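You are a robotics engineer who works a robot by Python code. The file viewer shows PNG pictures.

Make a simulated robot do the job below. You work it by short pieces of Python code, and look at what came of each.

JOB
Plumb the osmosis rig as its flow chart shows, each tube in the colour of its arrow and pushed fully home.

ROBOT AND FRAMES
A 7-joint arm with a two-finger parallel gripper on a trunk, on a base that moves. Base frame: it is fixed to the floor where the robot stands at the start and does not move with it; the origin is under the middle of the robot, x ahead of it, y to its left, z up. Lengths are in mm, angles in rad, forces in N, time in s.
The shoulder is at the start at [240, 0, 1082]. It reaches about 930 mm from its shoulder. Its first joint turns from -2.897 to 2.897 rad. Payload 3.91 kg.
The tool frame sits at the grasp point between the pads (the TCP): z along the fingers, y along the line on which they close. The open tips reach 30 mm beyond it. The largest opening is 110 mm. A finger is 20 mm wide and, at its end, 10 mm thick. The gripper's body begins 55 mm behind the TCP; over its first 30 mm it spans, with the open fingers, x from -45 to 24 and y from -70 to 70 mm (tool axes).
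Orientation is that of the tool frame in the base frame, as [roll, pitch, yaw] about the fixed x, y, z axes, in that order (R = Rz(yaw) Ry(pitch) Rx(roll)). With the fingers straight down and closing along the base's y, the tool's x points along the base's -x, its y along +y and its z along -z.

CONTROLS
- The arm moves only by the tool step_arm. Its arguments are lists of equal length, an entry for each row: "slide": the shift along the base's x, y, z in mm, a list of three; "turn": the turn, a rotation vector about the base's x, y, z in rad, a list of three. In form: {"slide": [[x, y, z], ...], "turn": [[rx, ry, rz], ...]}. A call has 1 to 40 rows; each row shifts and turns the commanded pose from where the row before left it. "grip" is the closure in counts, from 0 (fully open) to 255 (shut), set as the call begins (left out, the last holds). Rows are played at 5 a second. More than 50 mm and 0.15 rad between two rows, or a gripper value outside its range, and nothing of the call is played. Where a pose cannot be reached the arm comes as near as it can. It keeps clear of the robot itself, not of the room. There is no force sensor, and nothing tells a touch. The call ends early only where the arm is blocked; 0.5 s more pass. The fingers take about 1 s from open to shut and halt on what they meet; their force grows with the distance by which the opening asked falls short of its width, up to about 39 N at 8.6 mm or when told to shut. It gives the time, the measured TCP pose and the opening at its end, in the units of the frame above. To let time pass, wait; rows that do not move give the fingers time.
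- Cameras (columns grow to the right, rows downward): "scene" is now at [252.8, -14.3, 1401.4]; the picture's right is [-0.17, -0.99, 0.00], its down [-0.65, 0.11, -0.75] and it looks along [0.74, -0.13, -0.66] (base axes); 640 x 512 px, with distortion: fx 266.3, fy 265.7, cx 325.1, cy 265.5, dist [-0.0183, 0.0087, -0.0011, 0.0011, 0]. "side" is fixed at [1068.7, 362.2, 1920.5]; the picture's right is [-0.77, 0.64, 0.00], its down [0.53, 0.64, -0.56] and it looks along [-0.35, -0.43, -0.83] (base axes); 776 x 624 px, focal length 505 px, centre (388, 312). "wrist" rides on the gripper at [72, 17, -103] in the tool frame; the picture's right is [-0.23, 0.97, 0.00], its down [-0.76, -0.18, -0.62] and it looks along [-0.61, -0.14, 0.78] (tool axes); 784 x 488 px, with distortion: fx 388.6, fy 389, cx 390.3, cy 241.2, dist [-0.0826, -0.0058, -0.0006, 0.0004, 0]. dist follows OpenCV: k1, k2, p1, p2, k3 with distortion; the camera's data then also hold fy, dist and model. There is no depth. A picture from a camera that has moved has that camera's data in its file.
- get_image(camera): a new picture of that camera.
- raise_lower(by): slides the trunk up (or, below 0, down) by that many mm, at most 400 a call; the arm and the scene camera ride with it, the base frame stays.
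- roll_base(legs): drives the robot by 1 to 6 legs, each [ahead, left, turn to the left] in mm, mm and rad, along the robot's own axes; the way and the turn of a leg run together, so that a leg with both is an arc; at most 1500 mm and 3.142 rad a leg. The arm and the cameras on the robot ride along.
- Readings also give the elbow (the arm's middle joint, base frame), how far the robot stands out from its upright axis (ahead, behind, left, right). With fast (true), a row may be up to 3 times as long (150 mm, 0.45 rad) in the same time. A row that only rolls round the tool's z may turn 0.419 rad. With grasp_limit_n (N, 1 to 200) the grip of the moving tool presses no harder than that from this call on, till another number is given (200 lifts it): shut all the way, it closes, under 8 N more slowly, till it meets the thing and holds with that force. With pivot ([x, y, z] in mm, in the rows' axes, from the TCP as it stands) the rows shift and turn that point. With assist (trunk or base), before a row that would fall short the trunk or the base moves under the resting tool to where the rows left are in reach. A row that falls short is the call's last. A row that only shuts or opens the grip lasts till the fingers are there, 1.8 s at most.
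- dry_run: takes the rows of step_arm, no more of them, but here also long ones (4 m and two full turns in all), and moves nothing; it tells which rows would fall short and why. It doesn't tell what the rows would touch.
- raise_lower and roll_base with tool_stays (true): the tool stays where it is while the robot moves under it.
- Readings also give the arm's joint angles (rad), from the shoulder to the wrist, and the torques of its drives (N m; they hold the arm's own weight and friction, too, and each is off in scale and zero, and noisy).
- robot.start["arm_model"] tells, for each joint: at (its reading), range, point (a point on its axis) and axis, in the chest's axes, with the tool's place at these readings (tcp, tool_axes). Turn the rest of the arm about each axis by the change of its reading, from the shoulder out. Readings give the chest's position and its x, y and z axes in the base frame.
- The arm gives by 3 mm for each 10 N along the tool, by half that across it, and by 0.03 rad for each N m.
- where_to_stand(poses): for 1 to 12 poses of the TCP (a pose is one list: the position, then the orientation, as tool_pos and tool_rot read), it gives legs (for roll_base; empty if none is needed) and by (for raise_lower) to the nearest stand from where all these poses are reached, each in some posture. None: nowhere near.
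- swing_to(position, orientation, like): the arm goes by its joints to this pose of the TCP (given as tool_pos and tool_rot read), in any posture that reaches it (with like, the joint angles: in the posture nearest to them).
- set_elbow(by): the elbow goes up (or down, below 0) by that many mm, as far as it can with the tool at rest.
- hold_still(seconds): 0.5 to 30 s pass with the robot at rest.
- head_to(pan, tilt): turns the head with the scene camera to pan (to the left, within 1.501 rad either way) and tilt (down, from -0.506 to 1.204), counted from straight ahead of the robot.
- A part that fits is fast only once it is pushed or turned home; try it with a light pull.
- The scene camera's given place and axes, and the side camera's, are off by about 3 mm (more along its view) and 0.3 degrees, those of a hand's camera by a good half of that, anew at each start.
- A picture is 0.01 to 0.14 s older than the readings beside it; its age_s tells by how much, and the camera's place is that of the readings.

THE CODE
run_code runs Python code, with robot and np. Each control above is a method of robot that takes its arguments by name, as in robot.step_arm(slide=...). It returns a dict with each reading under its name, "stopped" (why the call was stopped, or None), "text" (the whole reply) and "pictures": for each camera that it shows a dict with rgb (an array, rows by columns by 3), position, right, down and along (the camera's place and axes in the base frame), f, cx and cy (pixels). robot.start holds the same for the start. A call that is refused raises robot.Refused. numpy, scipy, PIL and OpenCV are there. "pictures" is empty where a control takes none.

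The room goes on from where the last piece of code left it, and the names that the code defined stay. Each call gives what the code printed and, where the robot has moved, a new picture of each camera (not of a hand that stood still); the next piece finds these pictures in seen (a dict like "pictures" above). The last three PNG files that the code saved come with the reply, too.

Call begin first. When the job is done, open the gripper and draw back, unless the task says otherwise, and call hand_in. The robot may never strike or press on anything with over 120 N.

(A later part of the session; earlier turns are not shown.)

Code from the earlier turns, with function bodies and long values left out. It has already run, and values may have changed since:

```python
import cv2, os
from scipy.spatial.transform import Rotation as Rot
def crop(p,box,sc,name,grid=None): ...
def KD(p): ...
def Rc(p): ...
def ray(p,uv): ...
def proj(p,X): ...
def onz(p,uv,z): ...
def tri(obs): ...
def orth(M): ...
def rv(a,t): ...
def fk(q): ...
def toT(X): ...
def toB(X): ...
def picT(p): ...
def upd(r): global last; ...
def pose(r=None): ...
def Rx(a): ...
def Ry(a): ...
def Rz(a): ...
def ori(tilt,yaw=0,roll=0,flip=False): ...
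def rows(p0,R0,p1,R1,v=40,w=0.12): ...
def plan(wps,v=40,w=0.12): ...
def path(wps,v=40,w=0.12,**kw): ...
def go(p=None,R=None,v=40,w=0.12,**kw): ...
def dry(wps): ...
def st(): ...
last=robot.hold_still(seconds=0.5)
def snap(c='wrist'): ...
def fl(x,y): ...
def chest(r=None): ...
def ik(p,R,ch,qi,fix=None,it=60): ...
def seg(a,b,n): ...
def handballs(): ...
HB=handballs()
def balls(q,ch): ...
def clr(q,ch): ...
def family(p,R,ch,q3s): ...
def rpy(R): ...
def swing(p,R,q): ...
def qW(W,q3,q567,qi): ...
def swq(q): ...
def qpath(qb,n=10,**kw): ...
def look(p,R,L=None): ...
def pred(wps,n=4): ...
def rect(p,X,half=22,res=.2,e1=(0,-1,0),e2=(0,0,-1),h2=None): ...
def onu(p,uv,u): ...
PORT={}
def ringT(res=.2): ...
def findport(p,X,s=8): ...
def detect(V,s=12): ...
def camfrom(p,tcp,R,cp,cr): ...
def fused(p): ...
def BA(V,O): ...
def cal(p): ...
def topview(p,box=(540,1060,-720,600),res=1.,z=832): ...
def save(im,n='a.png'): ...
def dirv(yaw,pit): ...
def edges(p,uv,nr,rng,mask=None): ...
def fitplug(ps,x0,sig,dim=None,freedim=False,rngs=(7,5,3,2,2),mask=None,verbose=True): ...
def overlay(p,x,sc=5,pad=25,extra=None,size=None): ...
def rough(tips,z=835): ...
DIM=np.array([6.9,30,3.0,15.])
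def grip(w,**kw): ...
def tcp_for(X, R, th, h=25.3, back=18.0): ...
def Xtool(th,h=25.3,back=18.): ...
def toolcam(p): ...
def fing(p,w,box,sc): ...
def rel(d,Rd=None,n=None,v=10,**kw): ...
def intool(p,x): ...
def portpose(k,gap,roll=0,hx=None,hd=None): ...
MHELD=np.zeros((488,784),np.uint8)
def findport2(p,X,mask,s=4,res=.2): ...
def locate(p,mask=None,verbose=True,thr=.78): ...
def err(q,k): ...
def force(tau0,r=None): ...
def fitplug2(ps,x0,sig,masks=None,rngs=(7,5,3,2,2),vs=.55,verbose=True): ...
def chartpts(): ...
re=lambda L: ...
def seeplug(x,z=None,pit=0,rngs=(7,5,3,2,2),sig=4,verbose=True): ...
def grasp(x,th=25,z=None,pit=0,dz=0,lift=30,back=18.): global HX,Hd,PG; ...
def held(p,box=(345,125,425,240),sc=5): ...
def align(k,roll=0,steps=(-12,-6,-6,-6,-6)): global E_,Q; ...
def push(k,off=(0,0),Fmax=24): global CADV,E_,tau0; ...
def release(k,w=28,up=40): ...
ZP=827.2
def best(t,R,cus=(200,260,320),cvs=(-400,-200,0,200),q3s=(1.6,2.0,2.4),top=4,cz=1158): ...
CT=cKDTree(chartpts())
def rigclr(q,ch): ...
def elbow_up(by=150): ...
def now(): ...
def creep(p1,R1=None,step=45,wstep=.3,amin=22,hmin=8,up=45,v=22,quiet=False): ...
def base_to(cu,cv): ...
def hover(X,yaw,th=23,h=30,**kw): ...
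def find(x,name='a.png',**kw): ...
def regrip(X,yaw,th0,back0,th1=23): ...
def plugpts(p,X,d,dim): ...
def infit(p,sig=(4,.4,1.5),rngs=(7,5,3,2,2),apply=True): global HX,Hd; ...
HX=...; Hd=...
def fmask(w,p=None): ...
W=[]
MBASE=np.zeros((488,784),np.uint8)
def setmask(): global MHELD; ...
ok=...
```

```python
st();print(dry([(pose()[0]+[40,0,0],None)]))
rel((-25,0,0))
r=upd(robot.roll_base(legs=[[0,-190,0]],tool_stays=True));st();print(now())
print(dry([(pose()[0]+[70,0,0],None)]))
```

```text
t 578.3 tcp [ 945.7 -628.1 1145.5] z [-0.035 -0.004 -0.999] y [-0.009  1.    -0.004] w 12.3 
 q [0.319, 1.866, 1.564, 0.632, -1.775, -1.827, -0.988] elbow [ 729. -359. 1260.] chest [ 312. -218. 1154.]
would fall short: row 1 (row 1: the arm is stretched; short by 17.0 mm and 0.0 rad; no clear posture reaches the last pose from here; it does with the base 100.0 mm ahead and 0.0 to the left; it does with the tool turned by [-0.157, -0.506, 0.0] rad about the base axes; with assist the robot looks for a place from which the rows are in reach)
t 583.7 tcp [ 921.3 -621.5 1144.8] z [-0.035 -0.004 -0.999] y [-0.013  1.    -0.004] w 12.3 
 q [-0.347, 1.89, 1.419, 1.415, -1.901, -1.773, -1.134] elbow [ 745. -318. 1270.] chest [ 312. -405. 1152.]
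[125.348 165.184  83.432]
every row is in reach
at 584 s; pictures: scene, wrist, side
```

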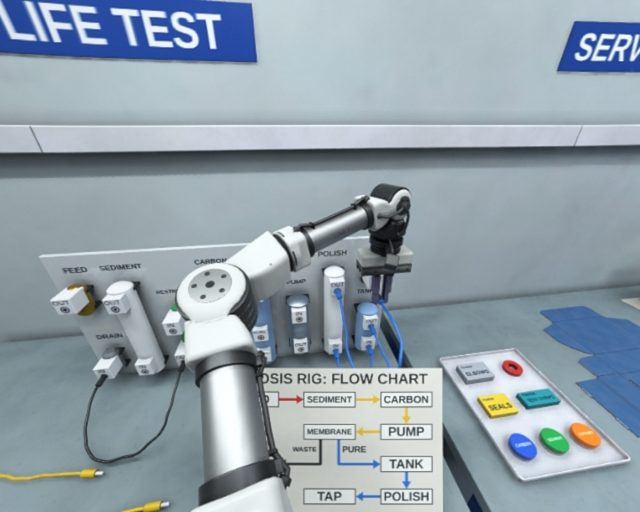

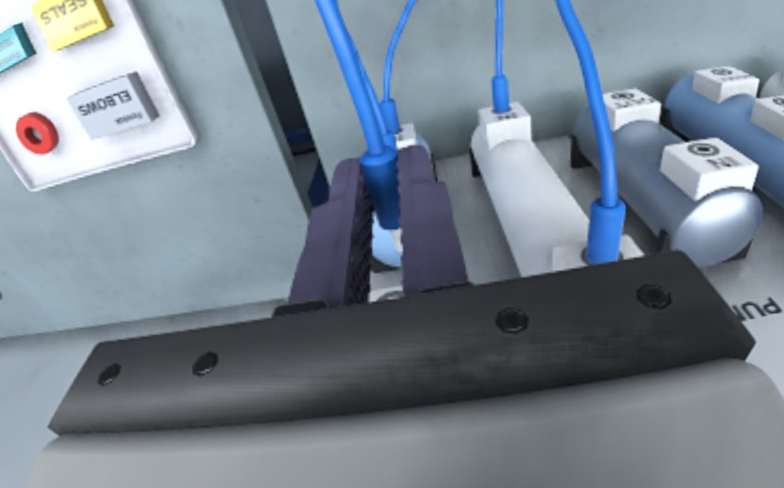

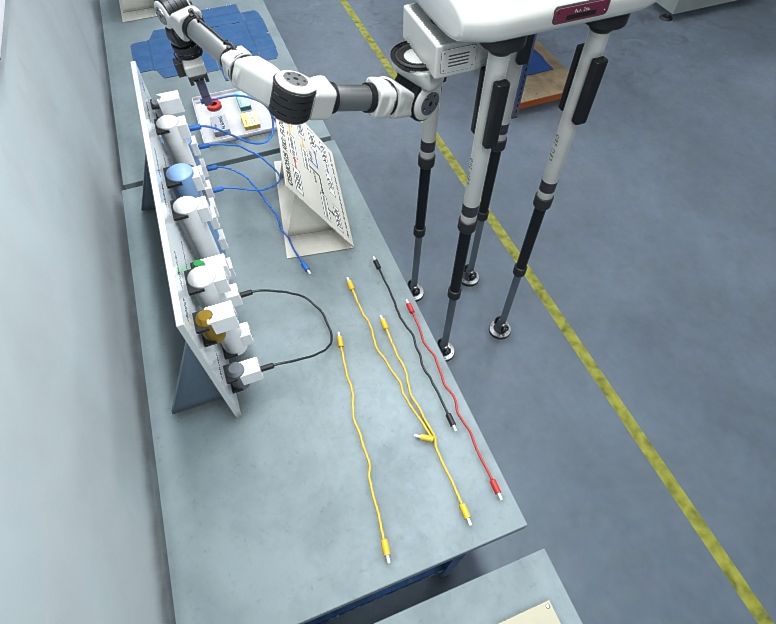

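```python
align('tapI')
if push('tapI',(0,0)): release('tapI')
print(now())
```

```text
e [-11.49  -0.21  -0.54] [ 0.12 -0.05]
 loc [('tapI', np.float64(0.95), np.float64(0.4), [1.2, 2.1]), ('pumI', np.float64(0.9), np.float64(1.0), [-1.0, 2.8])] corr [-1.2 -0.9 -0.5  0.2  0.1 -0.3] res 0.4
  e [-6.67  0.73  0.28] [ 0.11 -0.  ]
  e [-5.9   0.57  0.69] [0.13 0.12]
  cmd 5.0 e [3.5 0.1 0.1] [0.1 0. ] F [ 2.4 -1.6 -0.7] w 12.3
  cmd 14.0 e [10.2 -0.1  0.3] [ 0.2 -0.4] F [ 9.5 -4.1 -0.1] w 12.3
  cmd 21.0 e [15.6 -0.1 -0.1] [ 0.1 -0.6] F [13.7 -4.3 -0.6] w 12.3
  cmd 24.0 e [15.5 -0.2  0.1] [ 0.1 -1. ] F [23.1 -6.7  2.1] w 12.3
  cmd 27.0 e [15.6 -0.3 -0. ] [ 0.  -1.3] F [ 32.4 -10.2   1. ] w 12.3
depth 15.6423408858682
  cmd 13.1 e [15.5  0.3  0.1] [0.2 0.3] F [-5.6  1.2  0.7] w 12.3
  cmd 15.6 e [15.6 -0.1  0.2] [0.3 0.1] F [-0.2 -2.1  0.2] w 12.3
OK
[133.106 224.252  46.575]
at 595 s; pictures: scene, wrist, side, al.png, p.png, r.png
```

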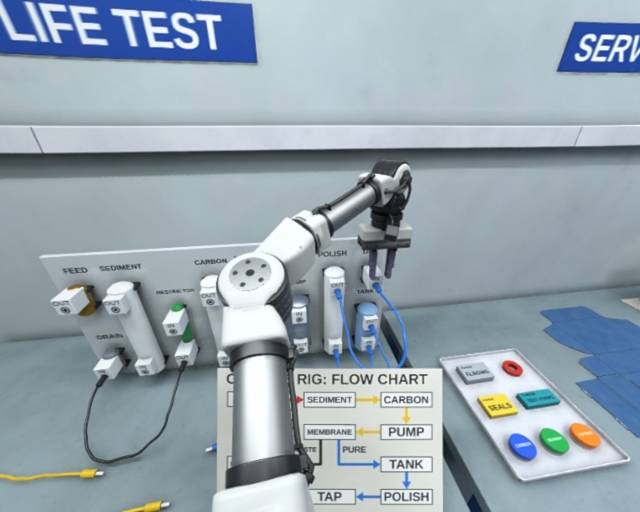

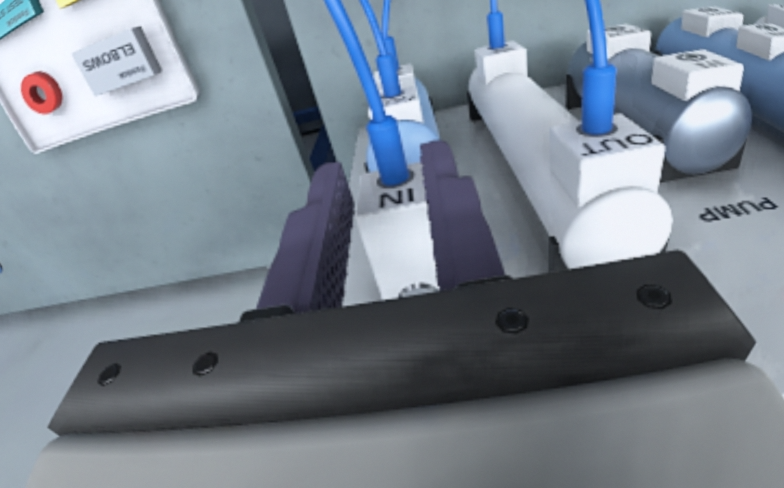

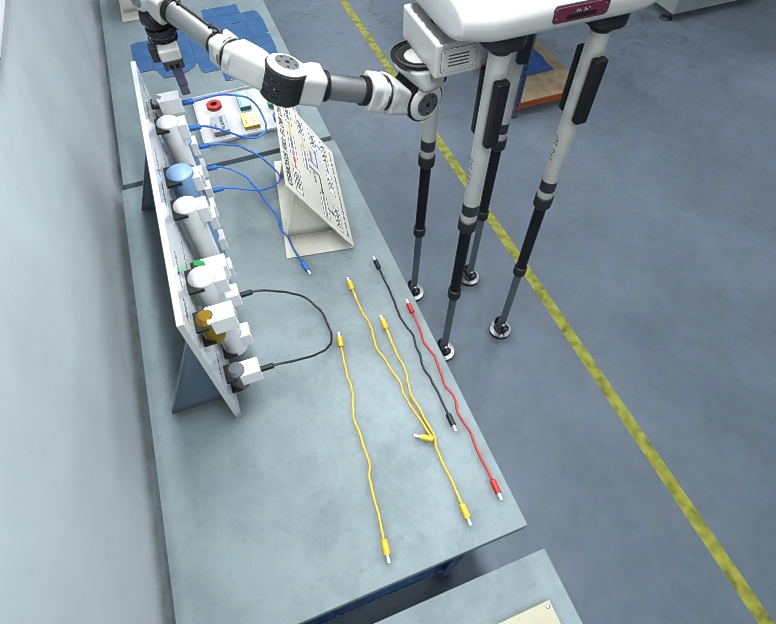

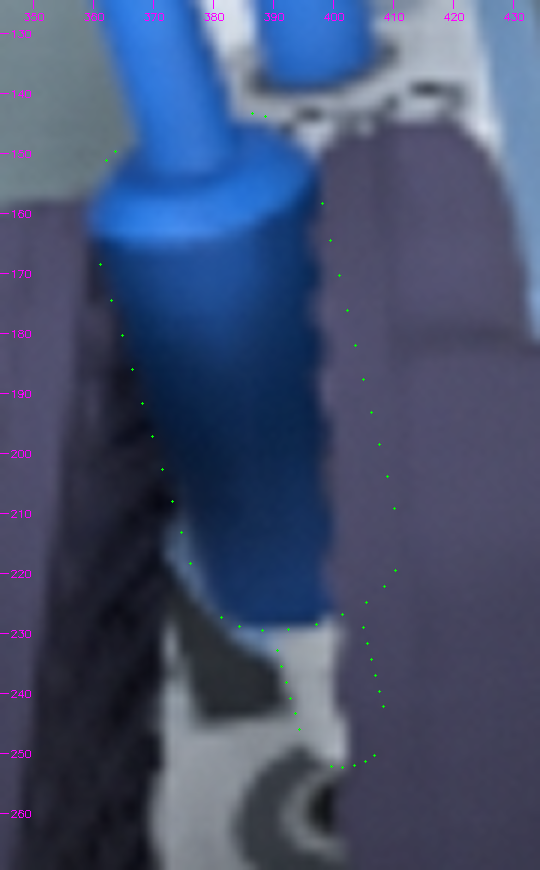

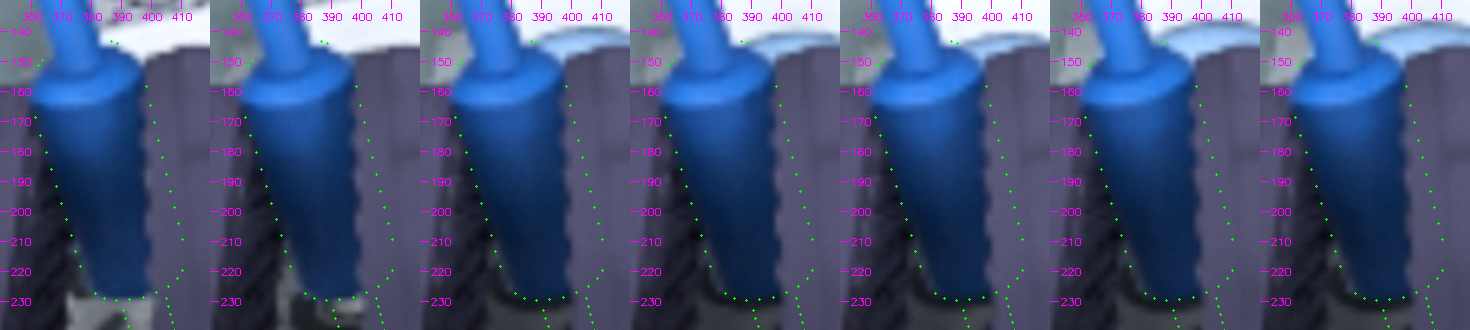

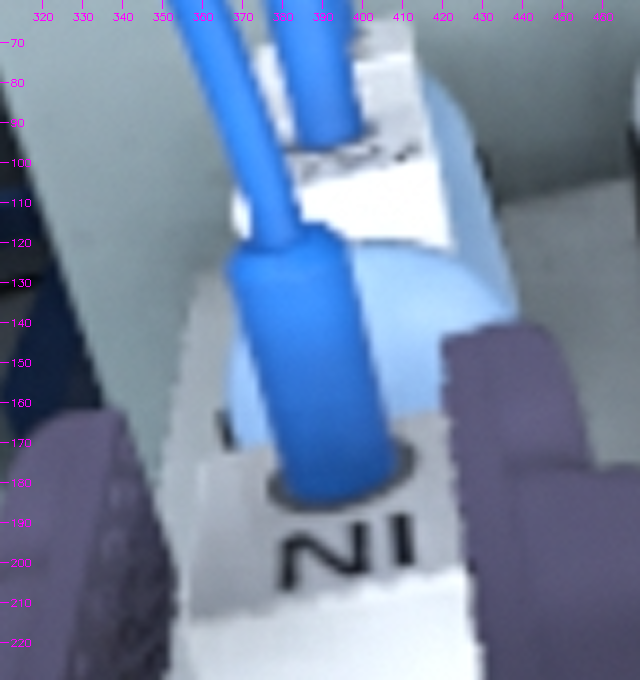

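```python
path([((950,-633,1230),ori(5,0)),((880,-560,1250),ori(15,0)),((850,-400,1250),ori(15,0))],v=35)
base_to(290,-40);print(now())
grip(26)
R=ori(-22,92);t=tcp_for((789,-208,ZP),R,-22,back=12)
wp=[((850,-130,1050),ori(0,40)),((830,-140,930),ori(-15,80)),(t+[0,15,25],R),(t+[0,0,20],R),(t,R)]
print(pred(wp))
for k,roll in[('memP',0),('memP',-20),('memP',-35)]:
    tt,RR=portpose(k,27,roll,Xtool(23),np.array([-np.cos(.4),0,np.sin(.4)]));print(k,roll);best(tt,RR,cus=(290,),cvs=(-40,),q3s=(1.5,1.7,2.0),top=3)
```

```text
t 601.8 tcp [ 832.   -38.3 1249.2] z [ 0.261  0.002 -0.965] y [0.002 1.    0.003] w 28.5 
 q [-1.021, 1.911, 1.0, 1.866, -1.864, -1.833, -0.974] elbow [ 590.  226. 1289.] chest [ 292.  -39. 1152.]
[370.962 263.844 217.029]
pred [ 850. -130. 1050.] [-0.69  1.45  1.21  1.89 -1.57 -1.95 -1.88] [166.  97.]
pred [ 830. -140.  930.] [-0.8   0.98  1.21  1.99 -1.3  -1.9  -2.44] [133.  60.]
pred [ 789. -192.  878.] [-0.8   0.63  1.21  2.13 -1.02 -1.91 -2.59] [96. 18.]
pred [ 789. -207.  872.] [-0.76  0.62  1.21  2.12 -0.99 -1.89 -2.6 ] [81.  6.]
pred [ 789. -207.  852.] [-0.77  0.55  1.21  2.1  -0.92 -1.9  -2.54] [80.  8.]
[80.075  6.333]
memP 0
    [67.  8.] 290 -40 [-0.17  2.08  2.    1.63 -1.66 -1.07 -1.44]
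    [67.  8.] 290 -40 [-0.25  1.8   1.7   1.63 -1.4  -1.36 -1.43]
    [65.  8.] 290 -40 [-0.26  1.59  1.5   1.63 -1.21 -1.56 -1.37]
memP -20
    [51.  1.] 290 -40 [-0.45  1.56  1.5   1.78 -1.24 -1.23 -1.45]
    [51.  1.] 290 -40 [-0.44  1.8   1.7   1.78 -1.41 -0.99 -1.51]
    [51.  1.] 290 -40 [-0.35  2.11  2.    1.78 -1.67 -0.67 -1.53]
memP -35
    [49.  8.] 290 -40 [-0.58  1.47  1.5   1.85 -1.23 -1.   -1.47]
    [49.  8.] 290 -40 [-0.47  2.07  2.    1.85 -1.59 -0.39 -1.62]
    [49.  8.] 290 -40 [-0.57  1.73  1.7   1.85 -1.37 -0.74 -1.56]
at 603 s; pictures: scene, wrist, side
```

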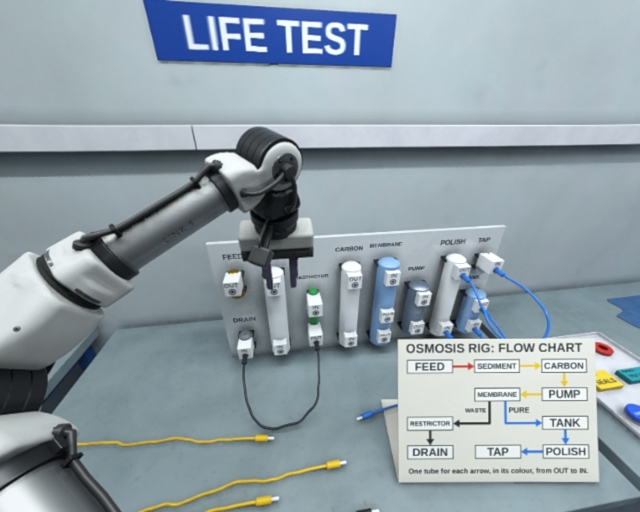

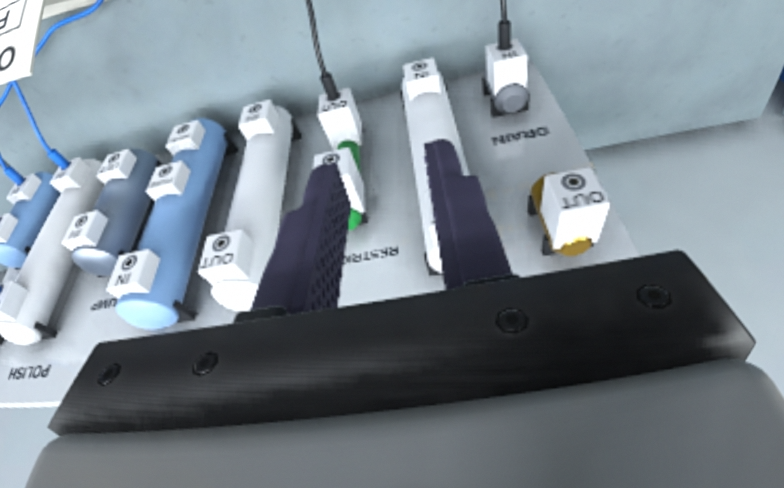

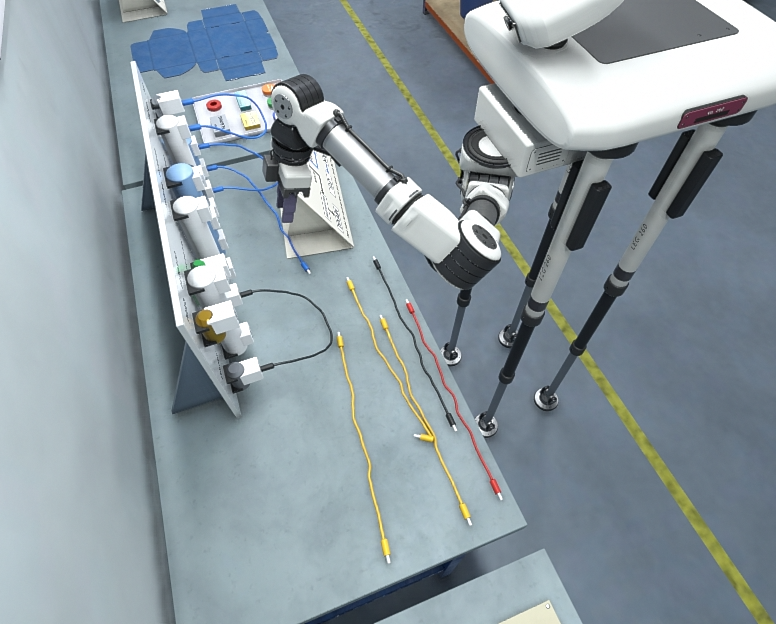

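```python
R=ori(-12,100);t=tcp_for((789,-208,ZP),R,-12,back=7)
ok=creep((850,-150,1050),ori(0,40),step=110,wstep=.5,quiet=True) and creep((845,-170,900),ori(-10,85),step=80,wstep=.5,quiet=True) and creep(t+[10,5,22],R,quiet=True)
st();print(now())
x=find((789,-208,103))
```

```text
creep halts [ 799. -201.  874.] [-99. -99. -99.]
t 610.6 tcp [ 822.2 -185.7  885.9] z [ 0.01  -0.192 -0.981] y [-0.999 -0.038 -0.003] w 25.3 
 q [-0.71, 1.761, 1.869, 2.009, -1.679, -1.037, -2.845] elbow [ 681.  167. 1208.] chest [ 292.  -40. 1152.]
t 610.6 tcp [ 822.2 -185.7  885.9] z [ 0.01  -0.192 -0.981] y [-0.999 -0.038 -0.003] w 25.3 
 q [-0.71, 1.761, 1.869, 2.009, -1.679, -1.037, -2.845] elbow [ 681.  167. 1208.] chest [ 292.  -40. 1152.]
[67.967 27.337 86.382]
fit [ 790.63 -210.22  827.2    88.43    0.  ] +- [0.2 0.3 0.  0.8 0. ] med px 1.1
at 611 s; pictures: scene, wrist, side, a.png
```

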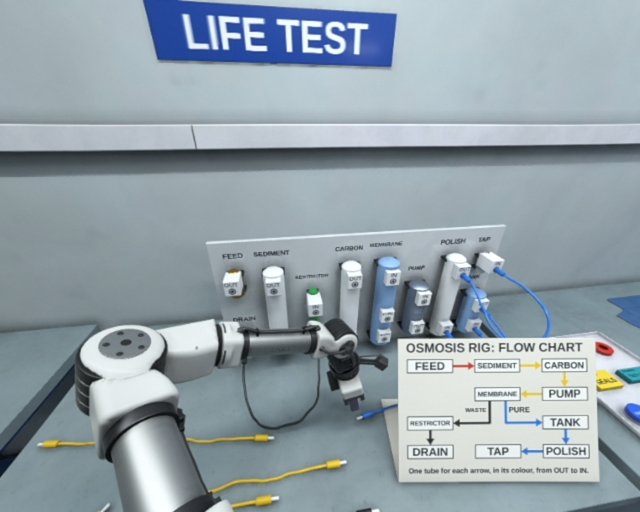

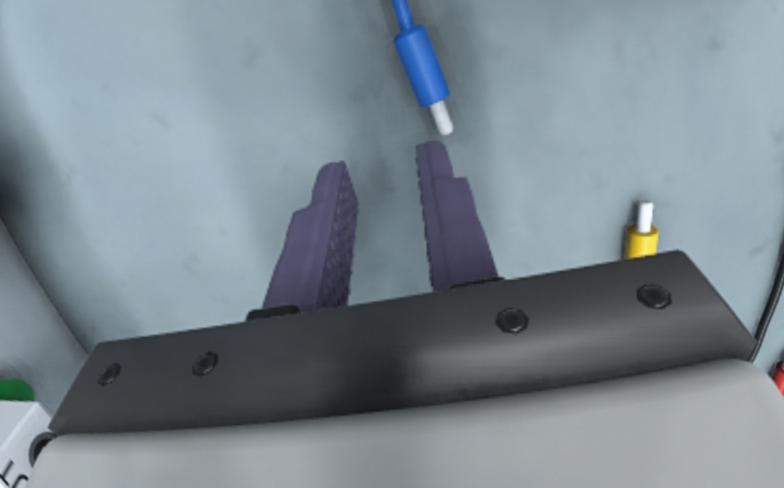

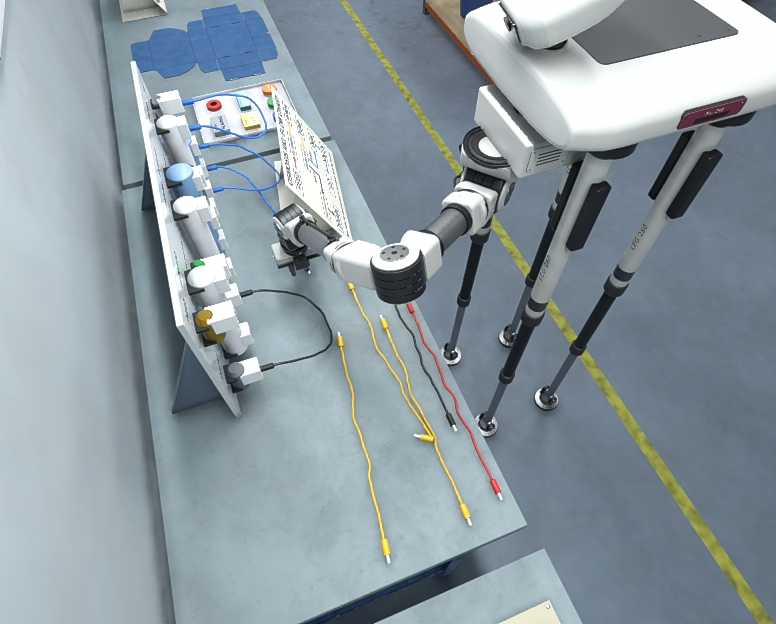

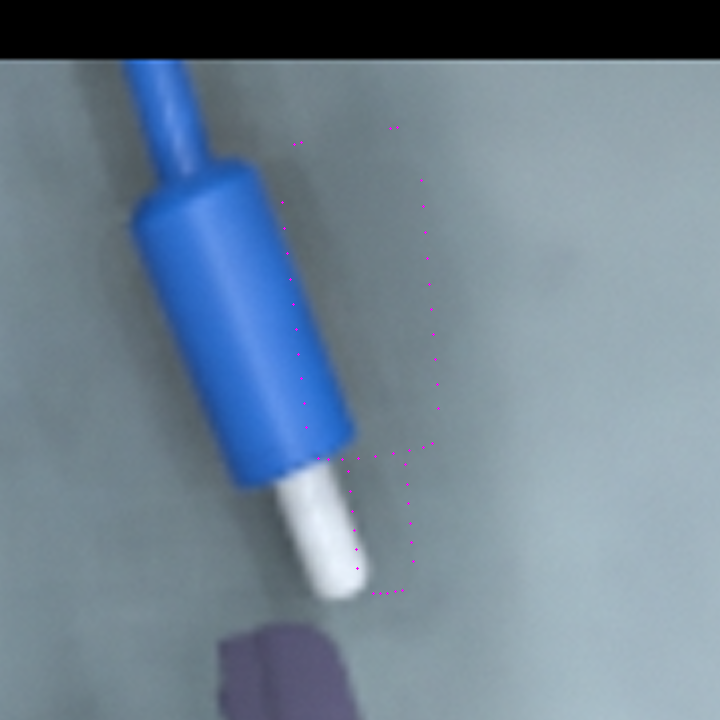

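```python
def frompx(tip,rear,name='a.png'):
    p=cal(snap());a=onz(p,tip,ZP);b=onz(p,rear,ZP);d=(a-b)/np.linalg.norm(a-b);X=(a+b)/2+7.5*d
    return find((X[0],X[1],np.degrees(np.arctan2(d[1],d[0]))),name)
x=frompx((447,133),(409,30))
def roughgrasp(x,yaw,th,back,w=26):
    grip(w);G=x[:3]-(back-3)*dirv(x[3],0);X=G+(back-3)*dirv(yaw,0);R=ori(th,yaw);t=tcp_for(X,R,th,back=back)
    if not(creep(t+[0,0,20],R,v=12,up=0,amin=15,quiet=True) and creep(t+[0,0,.5],R,v=6,up=0,amin=15,quiet=True)): return False
    grip(0);print('w',last['gripper_width'],now());rel((0,0,5));return last['gripper_width']>10
ok=roughgrasp(x,89,-12,11)
save(crop(snap(),(330,60,450,260),3,None,10),'g.png')
```

```text
fit [ 799.03 -210.26  827.2   103.65   -0.  ] +- [0.1 0.1 0.  0.4 0. ] med px 0.19
w 12.5 [ 44.04   14.893 105.263]
at 616 s; pictures: scene, wrist, side, a.png, g.png
```

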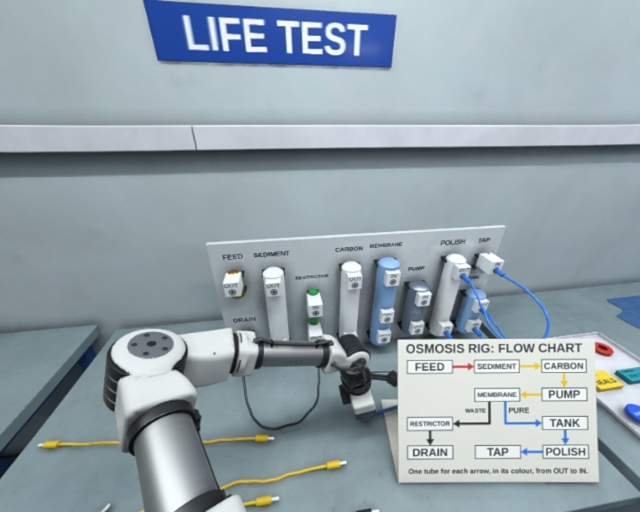

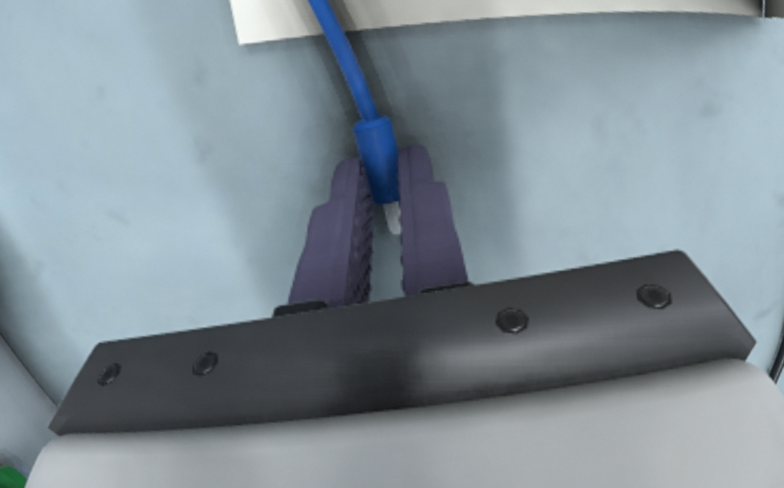

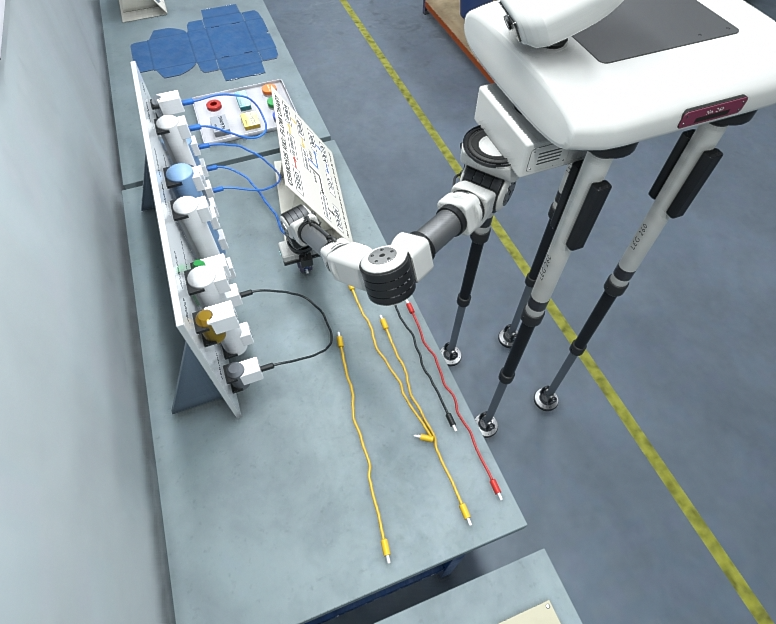

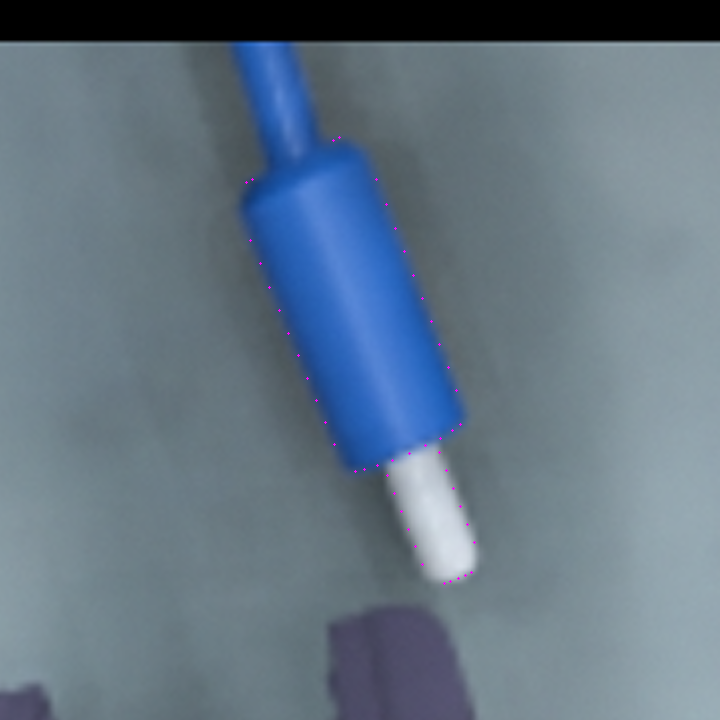

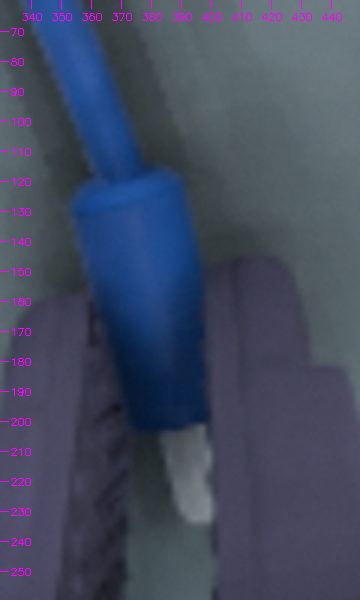

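```python
def regrip(X,yaw,th0,back0,th1=23):
    X=np.array([X[0],X[1],ZP]);R=ori(th0,yaw)
    if not creep(tcp_for(X,R,th0,back=back0)+[0,0,5],R,v=10,up=0): return None
    e=toT(last['elbow'])[2]
    if e>1120: upd(robot.set_elbow(by=float(1100-e)))
    rel((0,0,-4));grip(18)
    for th in np.linspace(th0,th1,4)[1:]:
        s=(th-th0)/(th1-th0);R=ori(th,yaw)
        if not creep(tcp_for(X,R,th,back=back0+(18-back0)*s)+[0,0,2],R,v=10,up=0): return None
    upd(robot.hold_still(seconds=1));return True
regrip((890,-218),86,-12,11)
save(crop(snap(),(330,60,450,260),4,None,10),'g.png')
```

```text
[ 846. -218.  860.] [52. 41. 61.] [-0.602, 1.672, 1.902, 1.871, -1.653, -1.031, -2.747]
   [ 890. -218.  856.] [79. 78. 16.] [-0.553, 1.625, 1.874, 1.702, -1.702, -1.082, -2.585]
   [ 888. -228.  854.] [50. 57. 18.] [-0.468, 1.515, 1.763, 1.655, -1.504, -1.374, -2.698]
   [ 889. -237.  855.] [38. 42. 17.] [-0.323, 1.602, 1.831, 1.58, -1.527, -1.501, -2.772]
   [ 889. -243.  856.] [26. 32. 20.] [-0.197, 1.621, 1.888, 1.501, -1.508, -1.63, -2.803]
at 625 s; pictures: scene, wrist, side, g.png
```

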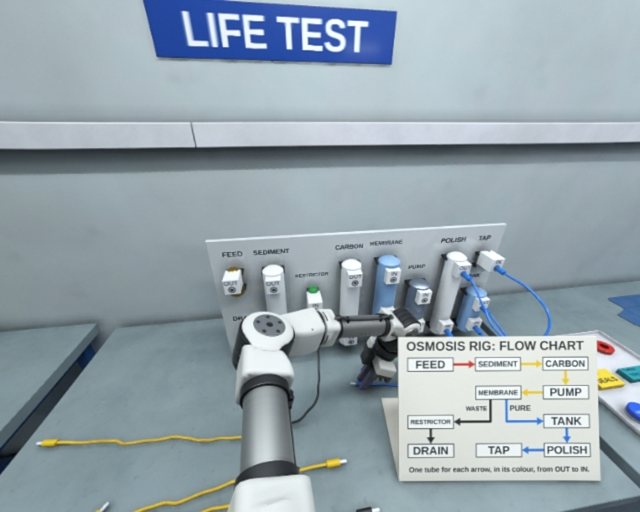

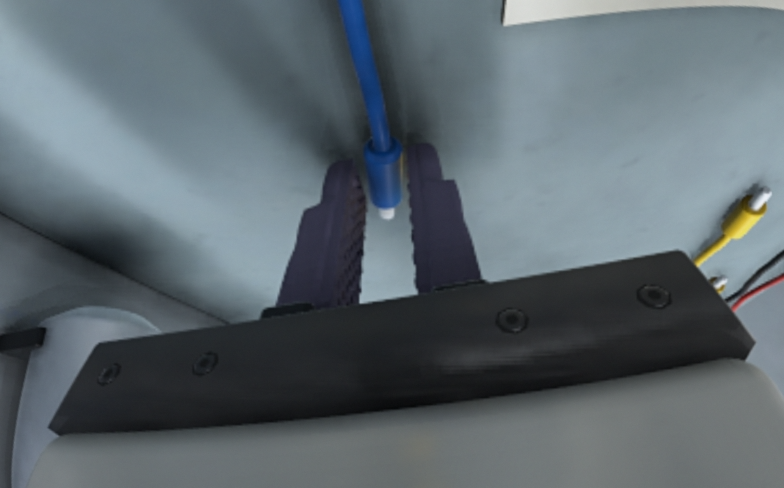

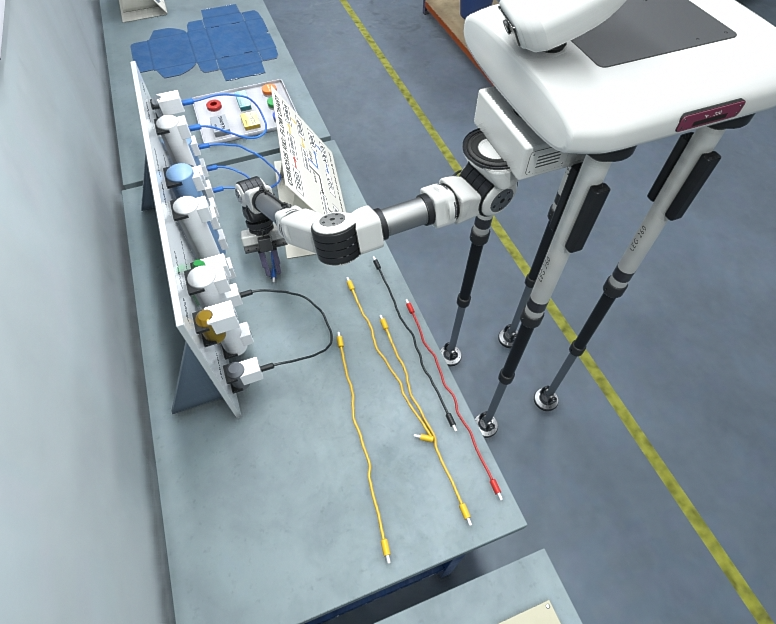

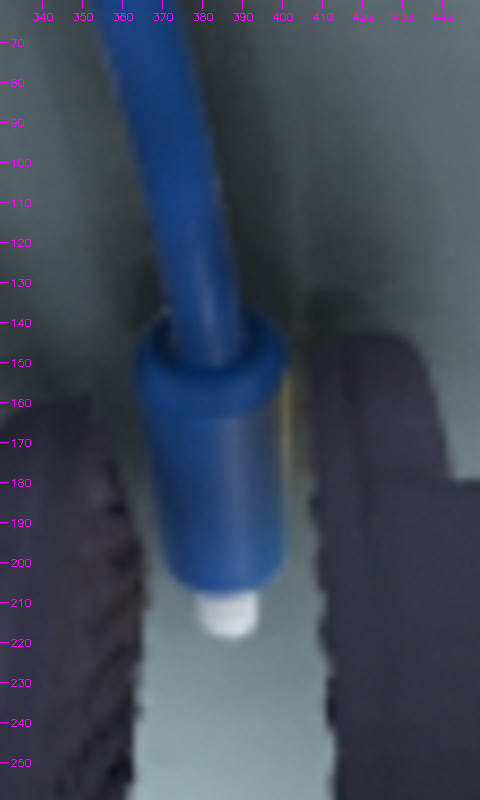

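```python
def cagegrasp(x,yaw,th=23):
    global HX,Hd
    G=x[:3]-18*dirv(x[3],0);R=ori(th,yaw);X=G+18*dirv(yaw,0)
    for i in range(2):
        p=cal(snap());d=tcp_for(X,R,th)+[0,0,-.2]-p['t']
        if i and np.abs(d).max()<1: break
        rel(d,R@p['Rt'].T,v=3)
    p0=cal(snap());grip(0);p=cal(snap());print(last['gripper_width'],p['t'])
    HX,Hd=intool(p,np.r_[X,yaw,0]);HX[1]=0;Hd[1]=0;Hd/=np.linalg.norm(Hd)
    infit(p,(4,.1,.1),rngs=(5,3,2,2));print(HX,Hd);setmask();save(np.hstack([held(p0),held(p)]),'g.png')
x=frompx((388,216),(382,149))
cagegrasp(x,86)
tt,RR=portpose('memP',40,-50);print(tt)
wp=[((893,-240,900),ori(18,80)),((895,-235,950),ori(15,50,-10)),((900,-270,985),ori(20,15,-35)),(tt,RR),portpose('memP',0,-50)]
print(pred(wp))
```

```text
fit [ 894.33 -216.88  827.2    75.14   -0.  ] +- [0.1 0.2 0.  0.3 0. ] med px 0.3
12.3 [ 888.233 -241.391  851.692]
infit slide,lift,pitch,y [-0.11 -0.02 -0.03 -0.14] n [10, 6, 5, 2, 3] med 0.33
[-13.439   0.     32.359] [-0.92   0.     0.393]
[ 917.494 -309.442  996.013]
pred [ 893. -240.  900.] [-0.25  1.76  1.9   1.58 -1.62 -1.53 -2.69] [26. 32.]
pred [ 895. -235.  950.] [-0.41  1.97  1.9   1.85 -1.55 -1.2  -2.33] [ 9. -9.]
pred [ 900. -270.  985.] [-0.62  2.04  1.9   2.05 -1.23 -0.57 -2.11] [ 15. -16.]
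pred [ 917. -309.  996.] [-0.63  1.91  1.9   1.95 -1.27 -0.26 -1.85] [49.  2.]
pred [ 957. -309.  996.] [-0.59  1.87  1.9   1.81 -1.6  -0.27 -1.48] [61. 25.]
[  9.242 -16.417]
at 627 s; pictures: scene, wrist, side, a.png, g.png
```

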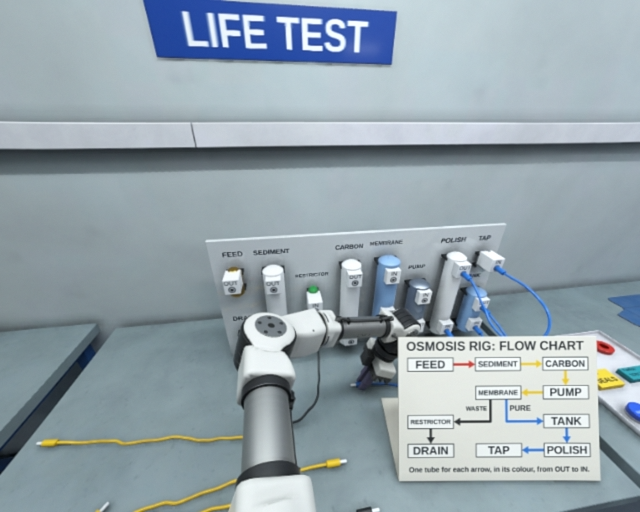

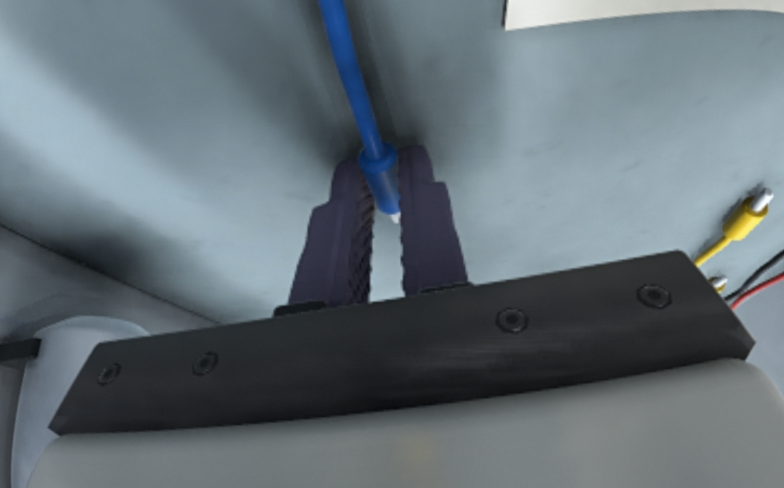

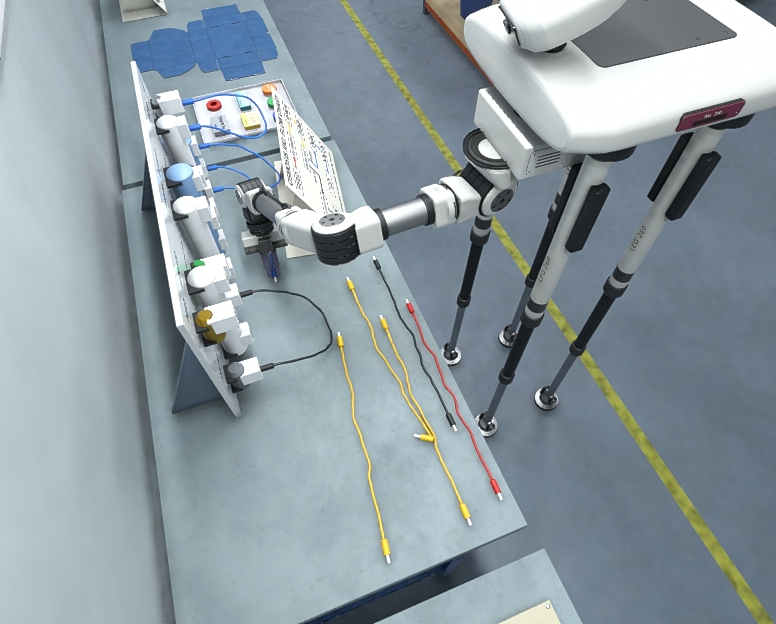

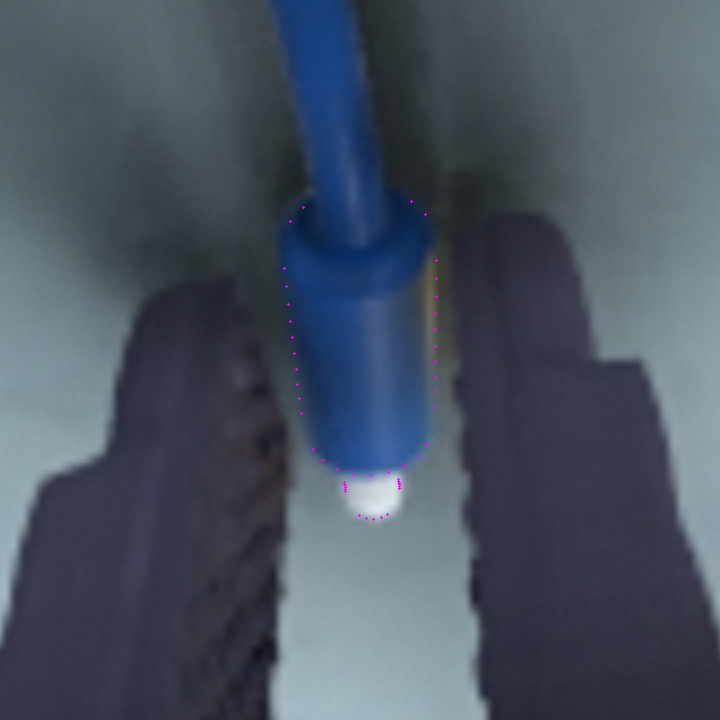

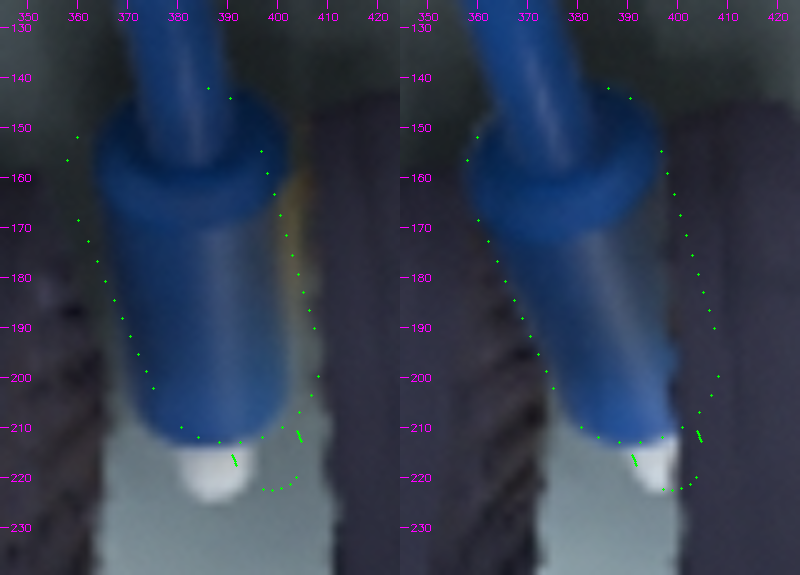

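```python
def handclr(t,R):
    B=np.vstack([HB,[0,0,-205,52]]);P=B[:,:3]@R.T+t;r=B[:,3]
    c=(CT.query(P)[0]-r).min()
    du=np.where(P[:,2]-r>1160,1056,982)-P[:,0];g=(du-r).min()+5
    tip=t+R@(HX+15*Hd);g=min(g,982-tip[0]+8)
    return c,g,(P[:,2]-r).min()-820
def dense(wps,start=None,n=6):
    p,R=start or pose();out=[]
    for p1,R1 in wps:
        a=Rot.from_matrix(R1@R.T).as_rotvec()
        for s in np.linspace(0,1,n+1)[1:]: out.append((p+(np.array(p1)-p)*s,Rot.from_rotvec(a*s).as_matrix()@R))
        p,R=np.array(p1,float),R1
    return out
for roll in(0,-40,-50,-60,-70): print(roll,[np.round(handclr(*portpose('memP',g,roll))) for g in(35,27,21)])
def optpath(w0,goal,cap=25,iters=1500,vmax=-185,seed=0):
    rng=np.random.default_rng(seed);w=np.array(w0,float);mk=lambda w:[(x[:3],ori(*x[3:])) for x in w]+[goal]
    def cost(w):
        D=dense(mk(w),n=5);c=np.array([min(handclr(*d)) for d in D])
        return (np.maximum(cap-c,0)**2).sum()+((w-w0)**2*np.array([1,1,1,2,2,2])).sum()*.01+(np.maximum(w[:,1]-vmax,0)**2).sum(),c
    b,c=cost(w)
    for i in range(iters):
        w2=w.copy();j=rng.integers(len(w));w2[j]+=rng.normal(size=6)*np.array([6,8,8,4,5,5])*rng.random();b2,c2=cost(w2)
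        if b2<b: w,b,c=w2,b2,c2
    print(w.round(),c.round());return mk(w)
w0=np.array([(893,-230,890,10,85,0),(900,-215,920,0,50,-10),(905,-230,950,10,10,-40),(915,-280,980,20,0,-60)],float)
WP=optpath(w0,portpose('memP',27,-60),iters=900)
print(pred(WP+[portpose('memP',0,-60)]))
```

```text
0 [array([  2.,  27., 225.]), array([  9.,  19., 225.]), array([ 14.,  13., 225.])]
-40 [array([ 11.,  27., 172.]), array([ 16.,  19., 172.]), array([ 19.,  13., 172.])]
-50 [array([ 21.,  27., 155.]), array([ 28.,  19., 155.]), array([ 33.,  13., 155.])]
-60 [array([ 30.,  27., 138.]), array([ 37.,  19., 138.]), array([ 41.,  13., 138.])]
-70 [array([ 38.,  27., 120.]), array([ 45.,  19., 120.]), array([ 50.,  13., 120.])]
[[ 886. -225.  891.    8.   82.    0.]
 [ 889. -211.  917.   -7.   50.  -11.]
 [ 905. -230.  950.   10.   10.  -40.]
 [ 907. -280.  979.   19.   -2.  -60.]] [25. 25. 25. 25. 25. 25. 25. 24. 25. 25. 29. 34. 39. 43. 48. 47. 47. 46. 46. 46. 40. 35. 30. 25. 19.]
pred [ 886. -225.  891.] [-0.37  1.77  1.9   1.66 -1.69 -1.36 -2.68] [28. 33.]
pred [ 889. -211.  917.] [-0.59  1.87  1.9   1.81 -1.85 -0.97 -1.97] [33. 24.]
pred [ 905. -230.  950.] [-0.76  1.86  1.9   1.96 -1.75 -0.45 -1.35] [78. 34.]
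pred [ 907. -280.  979.] [-0.76  1.77  1.9   1.94 -2.24 -0.16 -0.75] [111.  52.]
pred [ 930. -307.  993.] [-0.68  1.79  1.9   1.91 -1.13 -0.12 -1.93] [79. 37.]
pred [ 957. -307.  993.] [-0.64  1.78  1.9   1.82 -1.66 -0.12 -1.39] [81. 42.]
[28.002 24.067]
at 627 s; pictures: none, as the robot has not moved
```

```python
def follow(WP,zel=None,**kw):
    for t,R in WP:
        if not creep(t,R,up=0,amin=15,v=15,**kw): return False
        if zel and last['joint angles'][5]>-.75 and toT(last['elbow'])[2]>zel+15: upd(robot.set_elbow(by=float(zel-toT(last['elbow'])[2])))
    return True
follow(WP[:-1]+[portpose('memP',32,-56)],zel=1120)
upd(robot.hold_still(seconds=.5));st();print(now());p=cal(snap());infit(p,(.5,.3,2),rngs=(3,2,2),apply=False);save(held(p),'g.png')
```

```text
[ 886. -226.  892.] [32. 42. 20.] [-0.407, 1.613, 1.761, 1.658, -1.539, -1.508, -2.691]
   [ 886. -221.  899.] [35. 38. 20.] [-0.492, 1.595, 1.731, 1.731, -1.513, -1.414, -2.489]
   [ 887. -216.  908.] [52. 24. 20.] [-0.578, 1.564, 1.686, 1.782, -1.511, -1.342, -2.269]
   [ 889. -212.  917.] [73. 31. 20.] [-0.644, 1.555, 1.648, 1.806, -1.564, -1.276, -2.028]
   [ 894. -217.  929.] [81. 36. 27.] [-0.716, 1.517, 1.621, 1.883, -1.47, -1.155, -1.852]
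   [ 900. -223.  940.] [94. 52. 35.] [-0.782, 1.484, 1.602, 1.936, -1.429, -1.023, -1.628]
   [ 904. -230.  949.] [110.  70.  43.] [-0.836, 1.414, 1.583, 1.957, -1.415, -0.902, -1.374]
   [ 905. -255.  962.] [113.  62.  46.] [-0.841, 1.339, 1.559, 1.953, -1.445, -0.782, -1.278]
   [ 908. -279.  980.] [112.  53.  48.] [-0.836, 1.232, 1.524, 1.941, -1.487, -0.674, -1.133]
   [ 925. -307.  994.] [67. 26. 40.] [-0.728, 1.302, 1.518, 1.929, -1.218, -0.689, -1.452]
t 637.5 tcp [ 924.7 -307.3  994. ] z [ 0.394 -0.76  -0.516] y [-0.006  0.56  -0.829] w 12.3 
 q [-0.728, 1.302, 1.518, 1.929, -1.22, -0.689, -1.449] elbow [ 676.  165. 1057.] chest [ 290.  -42. 1151.]
[66.786 25.807 40.111]
infit slide,lift,pitch,y [-0.01 -0.07 -0.31 -0.26] n [5, 6, 5, 2, 4] med 0.38
at 638 s; pictures: scene, wrist, side, g.png
```

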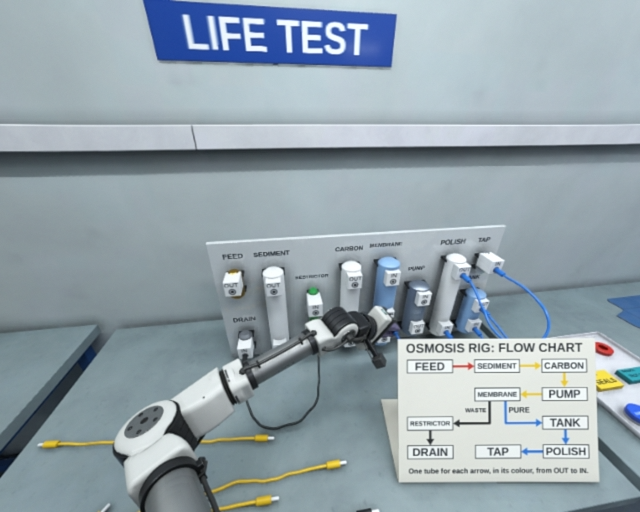

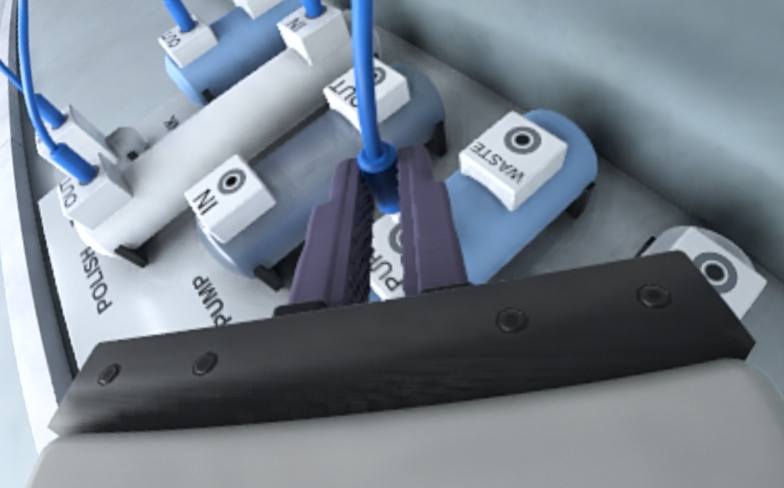

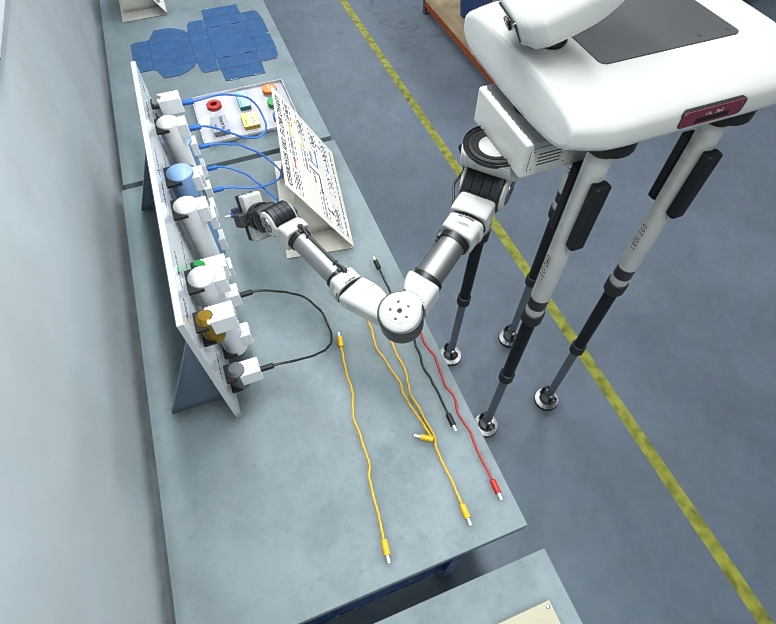

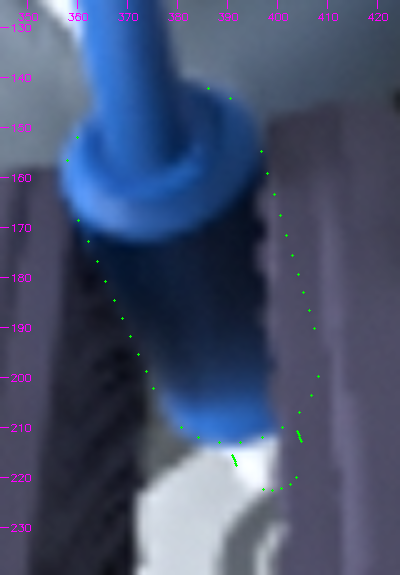

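```python
def insert(k,roll=0,b=-.4):
    d=dry([(pose()[0]+[55,0,0],None)])
    if 'every row' not in d: print(d);return False
    setmask();align(k,roll);print(now())
    if push(k,(b*np.sin(np.radians(-roll)),b*np.cos(np.radians(roll)))): release(k);print(now());return True
    return False
insert('memP',-56)
```

```text
e [-12.24  -0.73  -0.01] [ 0.32 -0.26]
 loc [('pumI', np.float64(0.95), np.float64(1.0), [2.1, 0.1]), ('memP', np.float64(0.99), np.float64(0.3), [2.2, 0.5]), ('memW', np.float64(0.96), np.float64(1.0), [2.3, 0.9]), ('carI', np.float64(0.96), np.float64(1.0), [2.0, 0.8])] corr [-0.4 -1.9 -0.4 -1.3  0.9 -0.1] res 0.9
  e [-6.3   0.03  0.49] [-0.17  0.29]
[73.536 37.437 27.928]
  cmd 5.0 e [ 4.7 -0.2 -0.1] [-0.3  0.2] F [ 3.5 -2.2 -0.1] w 12.3
  cmd 14.0 e [11.  -0.3 -0.1] [-0.4 -0. ] F [ 9.2 -3.8  1.3] w 12.3
  cmd 21.0 e [15.7 -0.4 -0.1] [-0.6 -0.2] F [14.8 -4.2  1.2] w 12.3
  cmd 24.0 e [15.7 -0.4 -0.1] [-0.8 -0.5] F [22.6 -8.6  1.7] w 12.3
  cmd 27.0 e [15.8 -0.4 -0.2] [-1.1 -0.7] F [28.1 -8.4  3.1] w 12.3
depth 15.796040058806657
  cmd 13.3 e [15.7 -0.3 -0. ] [0.  0.5] F [-4.9  2.4 -1.7] w 12.3
  cmd 15.8 e [15.7 -0.3 -0.1] [-0.1  0.4] F [-0.7  0.4 -0.2] w 12.3
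OK
[106.962  51.398  21.25 ]
at 649 s; pictures: scene, wrist, side, al.png, p.png, r.png
```

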